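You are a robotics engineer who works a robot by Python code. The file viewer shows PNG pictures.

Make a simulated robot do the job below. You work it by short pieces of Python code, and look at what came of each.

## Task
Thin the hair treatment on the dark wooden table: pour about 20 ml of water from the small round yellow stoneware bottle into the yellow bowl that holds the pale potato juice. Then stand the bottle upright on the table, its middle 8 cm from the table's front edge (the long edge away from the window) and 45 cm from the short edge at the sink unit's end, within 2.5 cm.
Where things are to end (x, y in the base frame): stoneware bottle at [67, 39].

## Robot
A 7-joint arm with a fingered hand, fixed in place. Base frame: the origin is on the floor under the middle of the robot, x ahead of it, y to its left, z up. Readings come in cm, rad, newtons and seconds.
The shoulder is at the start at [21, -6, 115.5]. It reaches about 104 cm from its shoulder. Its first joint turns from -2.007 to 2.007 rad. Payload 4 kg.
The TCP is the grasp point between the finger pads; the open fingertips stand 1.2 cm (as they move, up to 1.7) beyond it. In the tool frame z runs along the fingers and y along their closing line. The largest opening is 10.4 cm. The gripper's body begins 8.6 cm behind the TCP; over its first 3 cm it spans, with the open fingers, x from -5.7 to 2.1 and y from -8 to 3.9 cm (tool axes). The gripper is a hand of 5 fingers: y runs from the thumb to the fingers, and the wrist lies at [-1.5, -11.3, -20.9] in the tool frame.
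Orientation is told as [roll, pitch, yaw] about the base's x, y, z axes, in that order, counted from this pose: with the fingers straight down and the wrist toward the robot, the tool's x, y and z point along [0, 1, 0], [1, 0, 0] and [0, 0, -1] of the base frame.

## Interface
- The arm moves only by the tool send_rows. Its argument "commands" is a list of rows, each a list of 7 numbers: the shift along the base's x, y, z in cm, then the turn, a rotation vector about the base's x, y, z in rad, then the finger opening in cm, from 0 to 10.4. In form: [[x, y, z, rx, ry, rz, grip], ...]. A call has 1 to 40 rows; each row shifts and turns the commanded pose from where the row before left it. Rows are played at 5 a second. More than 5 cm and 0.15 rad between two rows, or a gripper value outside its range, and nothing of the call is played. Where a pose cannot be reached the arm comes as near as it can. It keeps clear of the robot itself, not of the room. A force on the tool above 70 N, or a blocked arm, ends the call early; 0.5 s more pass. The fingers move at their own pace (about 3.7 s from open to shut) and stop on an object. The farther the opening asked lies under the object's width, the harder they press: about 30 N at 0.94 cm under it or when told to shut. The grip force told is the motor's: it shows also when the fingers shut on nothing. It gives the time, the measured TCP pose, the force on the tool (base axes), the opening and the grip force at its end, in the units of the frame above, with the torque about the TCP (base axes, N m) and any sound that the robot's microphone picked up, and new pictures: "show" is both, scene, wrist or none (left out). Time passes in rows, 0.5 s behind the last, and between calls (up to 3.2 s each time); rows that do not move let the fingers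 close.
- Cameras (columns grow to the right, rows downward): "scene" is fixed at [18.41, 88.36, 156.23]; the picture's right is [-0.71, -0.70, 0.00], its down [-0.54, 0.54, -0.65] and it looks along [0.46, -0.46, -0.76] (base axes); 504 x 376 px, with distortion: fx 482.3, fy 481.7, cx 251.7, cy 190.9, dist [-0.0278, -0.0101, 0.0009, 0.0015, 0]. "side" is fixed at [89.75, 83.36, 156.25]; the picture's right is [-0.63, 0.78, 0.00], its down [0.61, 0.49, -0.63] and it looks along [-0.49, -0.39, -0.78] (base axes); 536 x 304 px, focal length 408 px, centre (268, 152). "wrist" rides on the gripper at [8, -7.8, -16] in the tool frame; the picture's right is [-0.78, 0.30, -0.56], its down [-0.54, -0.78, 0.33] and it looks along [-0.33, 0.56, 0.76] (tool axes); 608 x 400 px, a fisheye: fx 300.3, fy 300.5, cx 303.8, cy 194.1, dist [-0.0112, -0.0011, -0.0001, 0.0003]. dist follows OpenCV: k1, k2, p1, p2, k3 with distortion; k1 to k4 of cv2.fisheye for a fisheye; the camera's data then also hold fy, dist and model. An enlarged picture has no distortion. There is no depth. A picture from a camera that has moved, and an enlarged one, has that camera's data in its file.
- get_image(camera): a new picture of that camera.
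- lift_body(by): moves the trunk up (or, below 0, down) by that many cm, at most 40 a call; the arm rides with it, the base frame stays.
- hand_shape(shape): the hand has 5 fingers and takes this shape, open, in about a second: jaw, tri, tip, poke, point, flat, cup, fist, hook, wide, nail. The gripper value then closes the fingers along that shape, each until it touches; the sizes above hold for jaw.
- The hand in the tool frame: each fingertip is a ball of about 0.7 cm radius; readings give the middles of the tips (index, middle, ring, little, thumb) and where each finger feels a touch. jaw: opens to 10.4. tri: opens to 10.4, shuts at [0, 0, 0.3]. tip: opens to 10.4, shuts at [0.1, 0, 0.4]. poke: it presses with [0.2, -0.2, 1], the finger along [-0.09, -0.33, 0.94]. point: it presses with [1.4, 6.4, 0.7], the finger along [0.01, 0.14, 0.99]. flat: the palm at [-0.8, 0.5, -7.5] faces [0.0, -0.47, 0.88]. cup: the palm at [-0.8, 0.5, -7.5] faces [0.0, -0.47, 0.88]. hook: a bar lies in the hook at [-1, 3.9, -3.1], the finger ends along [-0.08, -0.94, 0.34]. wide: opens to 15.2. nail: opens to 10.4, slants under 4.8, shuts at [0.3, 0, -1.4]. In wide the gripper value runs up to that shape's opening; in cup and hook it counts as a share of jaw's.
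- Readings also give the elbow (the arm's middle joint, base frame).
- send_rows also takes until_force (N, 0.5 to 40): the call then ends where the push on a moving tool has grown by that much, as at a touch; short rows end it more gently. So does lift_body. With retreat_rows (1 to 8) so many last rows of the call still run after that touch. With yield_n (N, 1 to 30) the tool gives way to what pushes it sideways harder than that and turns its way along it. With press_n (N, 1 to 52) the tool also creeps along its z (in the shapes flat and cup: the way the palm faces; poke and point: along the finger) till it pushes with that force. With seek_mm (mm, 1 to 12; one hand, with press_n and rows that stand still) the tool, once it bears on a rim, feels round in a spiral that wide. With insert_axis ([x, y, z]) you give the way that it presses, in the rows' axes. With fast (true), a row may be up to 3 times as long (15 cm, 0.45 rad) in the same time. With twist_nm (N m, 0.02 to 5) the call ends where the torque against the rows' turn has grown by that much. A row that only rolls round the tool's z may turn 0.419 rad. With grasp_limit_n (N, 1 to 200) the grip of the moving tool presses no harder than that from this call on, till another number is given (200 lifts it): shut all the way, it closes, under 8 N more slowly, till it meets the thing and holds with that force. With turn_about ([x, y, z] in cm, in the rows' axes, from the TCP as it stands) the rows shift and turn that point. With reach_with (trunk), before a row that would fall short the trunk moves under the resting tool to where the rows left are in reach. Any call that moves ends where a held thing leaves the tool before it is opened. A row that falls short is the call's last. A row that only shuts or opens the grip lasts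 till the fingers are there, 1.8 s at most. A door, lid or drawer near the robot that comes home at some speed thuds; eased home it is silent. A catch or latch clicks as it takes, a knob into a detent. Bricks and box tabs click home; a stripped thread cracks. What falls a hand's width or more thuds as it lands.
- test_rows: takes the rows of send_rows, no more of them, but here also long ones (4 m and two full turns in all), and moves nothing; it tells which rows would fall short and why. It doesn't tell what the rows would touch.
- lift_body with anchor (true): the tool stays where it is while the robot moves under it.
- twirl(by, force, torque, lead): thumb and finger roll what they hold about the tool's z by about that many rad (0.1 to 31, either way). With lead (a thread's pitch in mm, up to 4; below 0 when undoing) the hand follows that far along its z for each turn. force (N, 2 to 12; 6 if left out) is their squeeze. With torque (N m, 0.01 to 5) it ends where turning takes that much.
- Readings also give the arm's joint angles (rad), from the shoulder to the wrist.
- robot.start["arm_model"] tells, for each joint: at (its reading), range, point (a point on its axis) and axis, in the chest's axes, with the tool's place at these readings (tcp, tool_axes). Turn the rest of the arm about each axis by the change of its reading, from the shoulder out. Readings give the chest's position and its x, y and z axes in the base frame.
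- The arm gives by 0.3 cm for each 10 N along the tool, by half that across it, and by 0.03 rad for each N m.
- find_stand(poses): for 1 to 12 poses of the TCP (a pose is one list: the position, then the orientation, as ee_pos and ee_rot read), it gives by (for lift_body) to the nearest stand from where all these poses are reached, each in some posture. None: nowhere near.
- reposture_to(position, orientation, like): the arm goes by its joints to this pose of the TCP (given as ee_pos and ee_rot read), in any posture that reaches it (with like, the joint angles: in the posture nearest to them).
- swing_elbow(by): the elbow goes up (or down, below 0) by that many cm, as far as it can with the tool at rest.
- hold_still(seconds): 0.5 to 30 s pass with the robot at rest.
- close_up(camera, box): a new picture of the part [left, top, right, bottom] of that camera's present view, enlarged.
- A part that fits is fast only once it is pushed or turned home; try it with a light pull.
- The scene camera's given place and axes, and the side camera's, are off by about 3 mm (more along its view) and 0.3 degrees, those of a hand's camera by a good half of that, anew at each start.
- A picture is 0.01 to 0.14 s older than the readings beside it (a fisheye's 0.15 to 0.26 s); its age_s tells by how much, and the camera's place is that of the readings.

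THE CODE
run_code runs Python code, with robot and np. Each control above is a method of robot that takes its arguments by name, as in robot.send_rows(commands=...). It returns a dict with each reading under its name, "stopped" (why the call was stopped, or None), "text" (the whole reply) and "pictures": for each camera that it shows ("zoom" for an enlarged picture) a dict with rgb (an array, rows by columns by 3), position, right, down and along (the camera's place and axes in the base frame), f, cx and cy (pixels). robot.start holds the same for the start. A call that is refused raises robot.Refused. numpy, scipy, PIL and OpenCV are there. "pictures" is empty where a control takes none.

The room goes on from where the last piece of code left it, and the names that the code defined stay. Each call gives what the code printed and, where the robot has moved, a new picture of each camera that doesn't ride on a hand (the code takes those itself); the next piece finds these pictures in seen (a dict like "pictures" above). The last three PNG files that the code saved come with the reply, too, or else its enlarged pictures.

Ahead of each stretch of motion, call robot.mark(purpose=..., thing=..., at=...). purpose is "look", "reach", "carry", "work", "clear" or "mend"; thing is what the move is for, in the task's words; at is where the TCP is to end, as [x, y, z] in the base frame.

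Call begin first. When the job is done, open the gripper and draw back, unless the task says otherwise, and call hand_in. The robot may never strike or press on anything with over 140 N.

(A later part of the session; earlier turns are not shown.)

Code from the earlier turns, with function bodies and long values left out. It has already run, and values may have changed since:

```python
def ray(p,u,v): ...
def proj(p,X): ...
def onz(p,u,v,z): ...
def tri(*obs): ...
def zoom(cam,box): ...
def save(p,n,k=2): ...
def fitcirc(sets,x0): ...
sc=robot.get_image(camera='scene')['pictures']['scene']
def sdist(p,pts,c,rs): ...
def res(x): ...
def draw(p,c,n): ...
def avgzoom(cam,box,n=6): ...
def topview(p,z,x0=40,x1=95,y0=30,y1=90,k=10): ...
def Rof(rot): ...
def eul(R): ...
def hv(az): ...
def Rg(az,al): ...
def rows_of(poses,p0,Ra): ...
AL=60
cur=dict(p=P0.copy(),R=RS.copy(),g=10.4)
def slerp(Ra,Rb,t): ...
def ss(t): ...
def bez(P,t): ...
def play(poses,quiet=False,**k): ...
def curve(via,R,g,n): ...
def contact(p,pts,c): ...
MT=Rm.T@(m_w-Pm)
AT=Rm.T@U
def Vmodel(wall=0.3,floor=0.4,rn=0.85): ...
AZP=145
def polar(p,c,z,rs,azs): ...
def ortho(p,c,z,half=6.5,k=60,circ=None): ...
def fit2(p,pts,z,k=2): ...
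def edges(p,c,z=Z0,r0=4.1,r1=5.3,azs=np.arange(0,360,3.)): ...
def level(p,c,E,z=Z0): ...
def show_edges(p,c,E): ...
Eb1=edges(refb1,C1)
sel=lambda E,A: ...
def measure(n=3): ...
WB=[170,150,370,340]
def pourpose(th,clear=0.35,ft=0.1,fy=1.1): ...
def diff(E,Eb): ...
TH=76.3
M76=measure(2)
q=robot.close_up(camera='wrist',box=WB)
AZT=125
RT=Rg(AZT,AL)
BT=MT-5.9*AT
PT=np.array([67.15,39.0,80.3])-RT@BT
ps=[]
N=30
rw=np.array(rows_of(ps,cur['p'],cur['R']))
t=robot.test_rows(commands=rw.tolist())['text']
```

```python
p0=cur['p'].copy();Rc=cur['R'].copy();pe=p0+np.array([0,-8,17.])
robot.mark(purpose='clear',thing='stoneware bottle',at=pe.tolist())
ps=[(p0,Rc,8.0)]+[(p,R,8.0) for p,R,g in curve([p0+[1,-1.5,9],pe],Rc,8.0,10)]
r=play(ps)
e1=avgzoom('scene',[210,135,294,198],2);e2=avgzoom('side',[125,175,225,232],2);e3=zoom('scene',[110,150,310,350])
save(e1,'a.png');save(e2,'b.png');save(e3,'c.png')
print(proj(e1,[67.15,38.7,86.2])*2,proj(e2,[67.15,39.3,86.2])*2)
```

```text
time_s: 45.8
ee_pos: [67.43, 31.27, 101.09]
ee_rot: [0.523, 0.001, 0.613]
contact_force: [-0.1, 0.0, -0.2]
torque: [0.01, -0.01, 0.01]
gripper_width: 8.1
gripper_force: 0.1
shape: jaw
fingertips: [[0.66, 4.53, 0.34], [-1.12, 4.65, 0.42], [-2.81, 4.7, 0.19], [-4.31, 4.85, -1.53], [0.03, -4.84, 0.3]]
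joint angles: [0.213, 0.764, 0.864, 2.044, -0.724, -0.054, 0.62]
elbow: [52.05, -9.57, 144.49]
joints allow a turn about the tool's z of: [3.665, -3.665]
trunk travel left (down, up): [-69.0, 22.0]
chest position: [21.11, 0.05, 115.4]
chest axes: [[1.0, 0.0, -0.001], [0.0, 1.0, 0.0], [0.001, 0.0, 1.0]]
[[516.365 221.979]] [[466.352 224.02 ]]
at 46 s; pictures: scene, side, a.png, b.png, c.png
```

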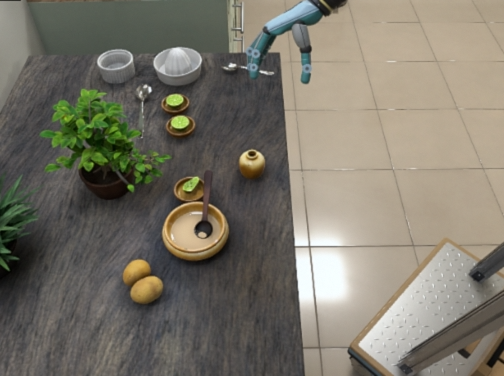

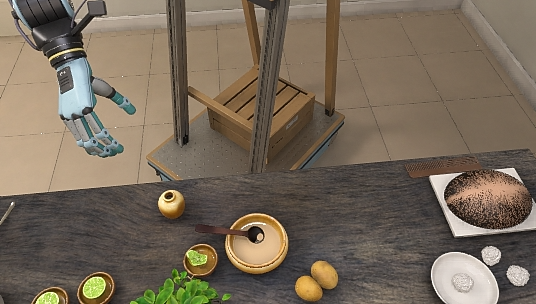

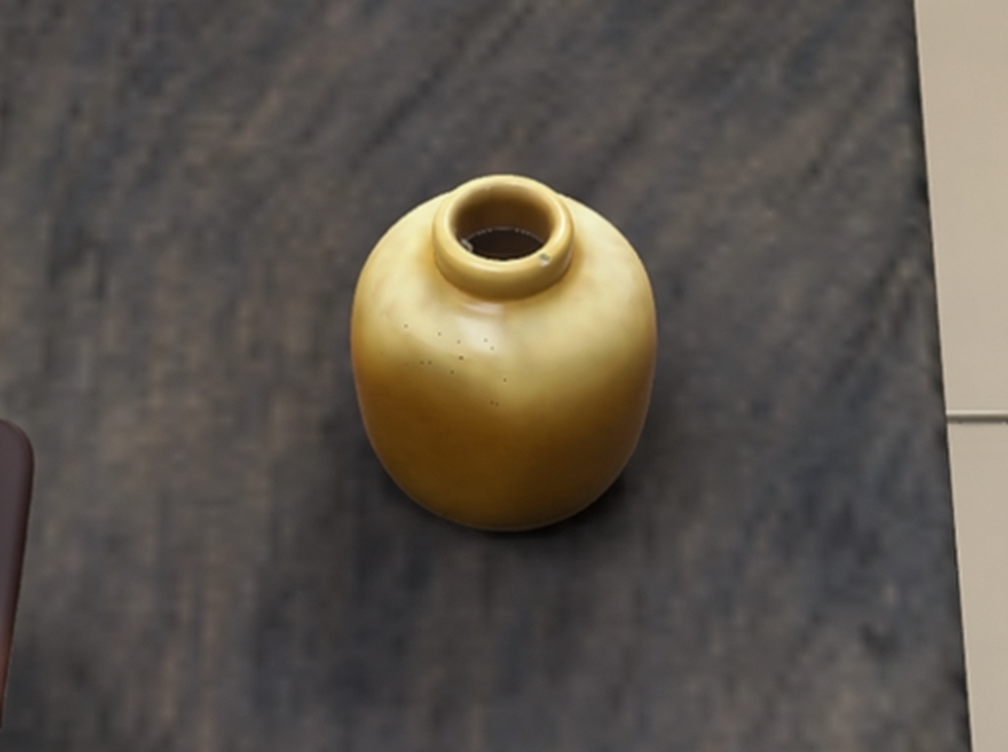

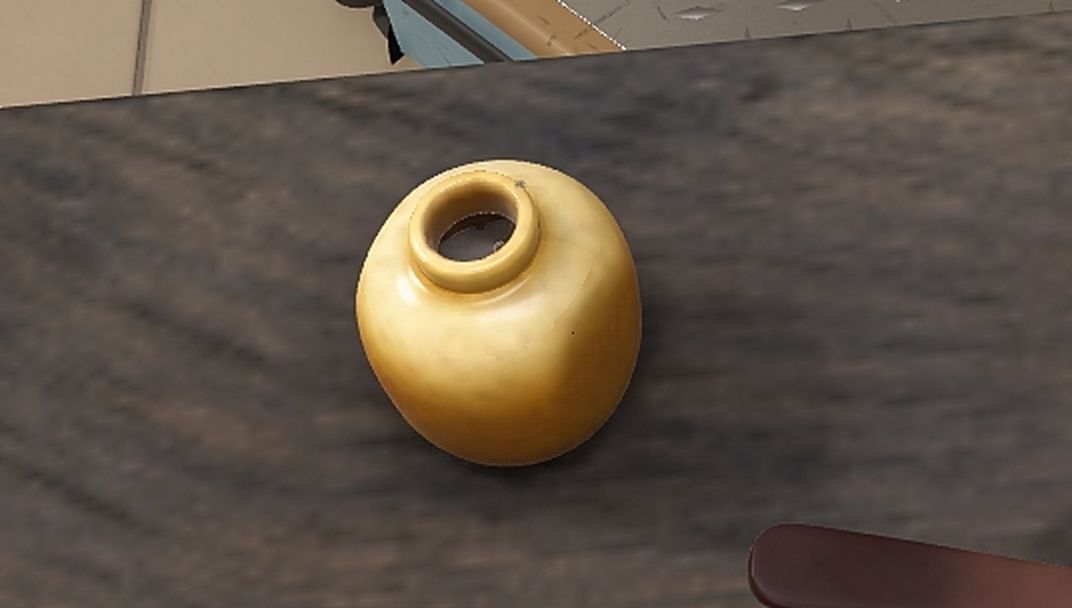

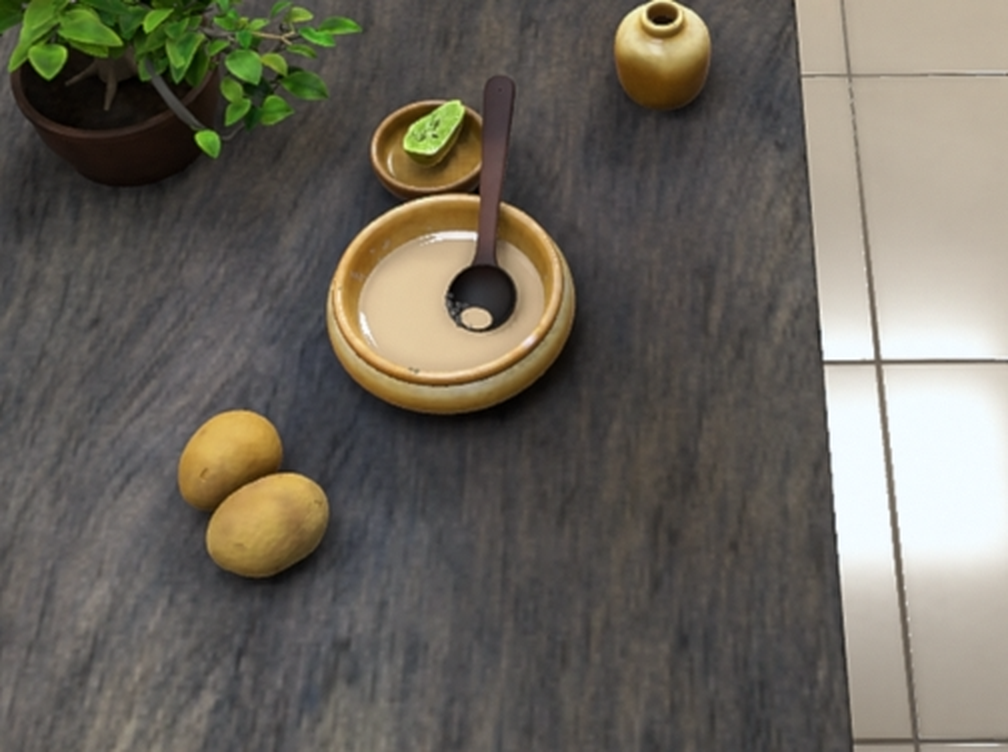

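```python
X,e=tri((e1,503/2,223/2),(e2,474/2,222/2));print(X,e)
a=[onz(sc,u/3-.33,v/3-.33,80.35)[:2] for u,v in [(839,158),(914,1120)]];d=a[1]-a[0];d/=np.linalg.norm(d);n=np.array([d[1],-d[0]])
print('from short edge',(X[:2]-a[0])@d,'from front edge',(X[:2]-a[0])@n)
Mf=measure(3)
```

```text
[67.061 39.292 86.434] [0.2, 0.2]
from short edge 45.366450915026284 from front edge 7.993753693751205
scene dz 0.300 dr 0.187  ml 18.4  res 0.005 n 60
side dz 0.296 dr 0.188  ml 18.2  res 0.005 n 54
at 46 s; pictures: a.png
```

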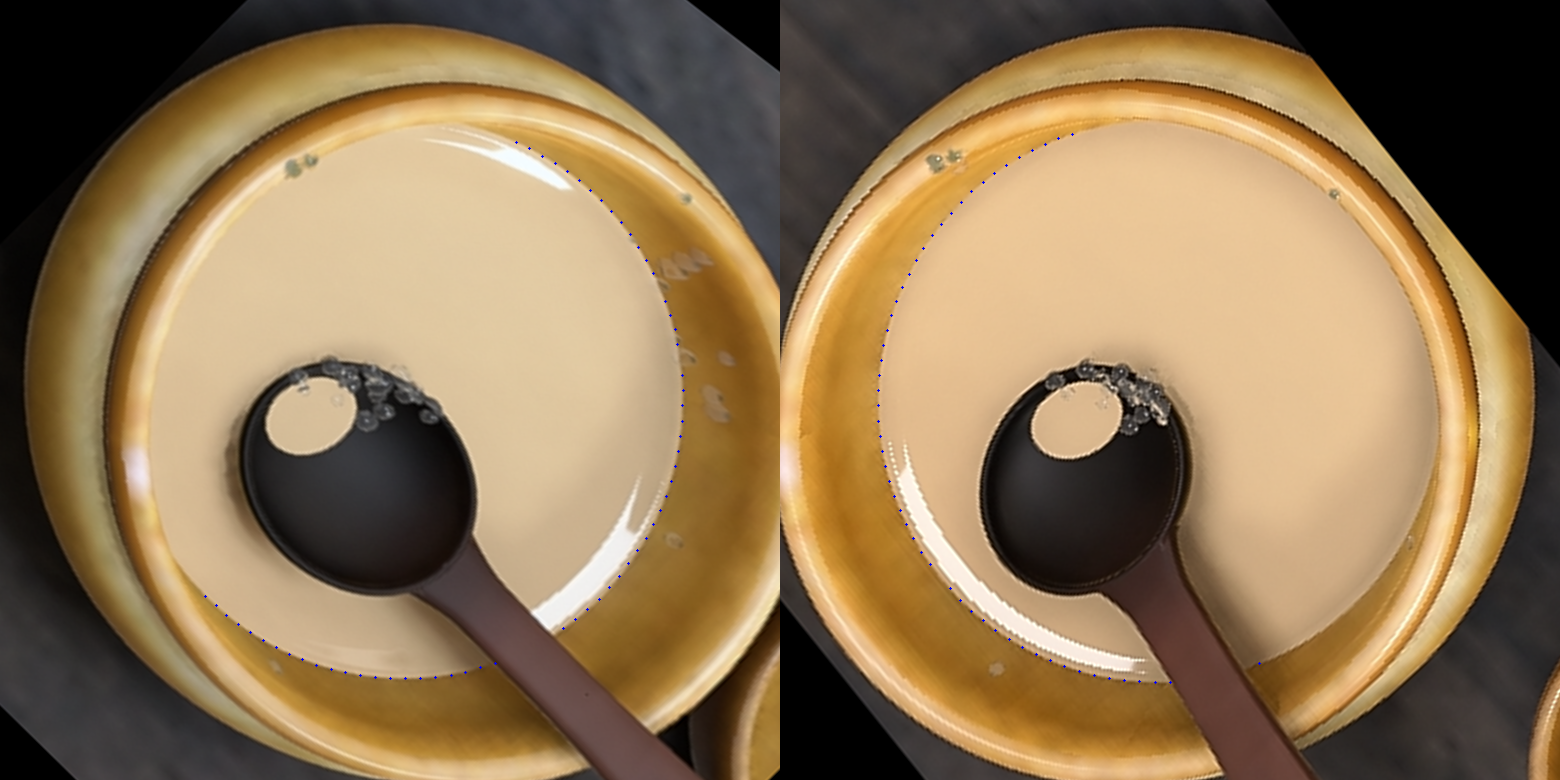

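Request:
hand_in()

```text
Handed in.
```

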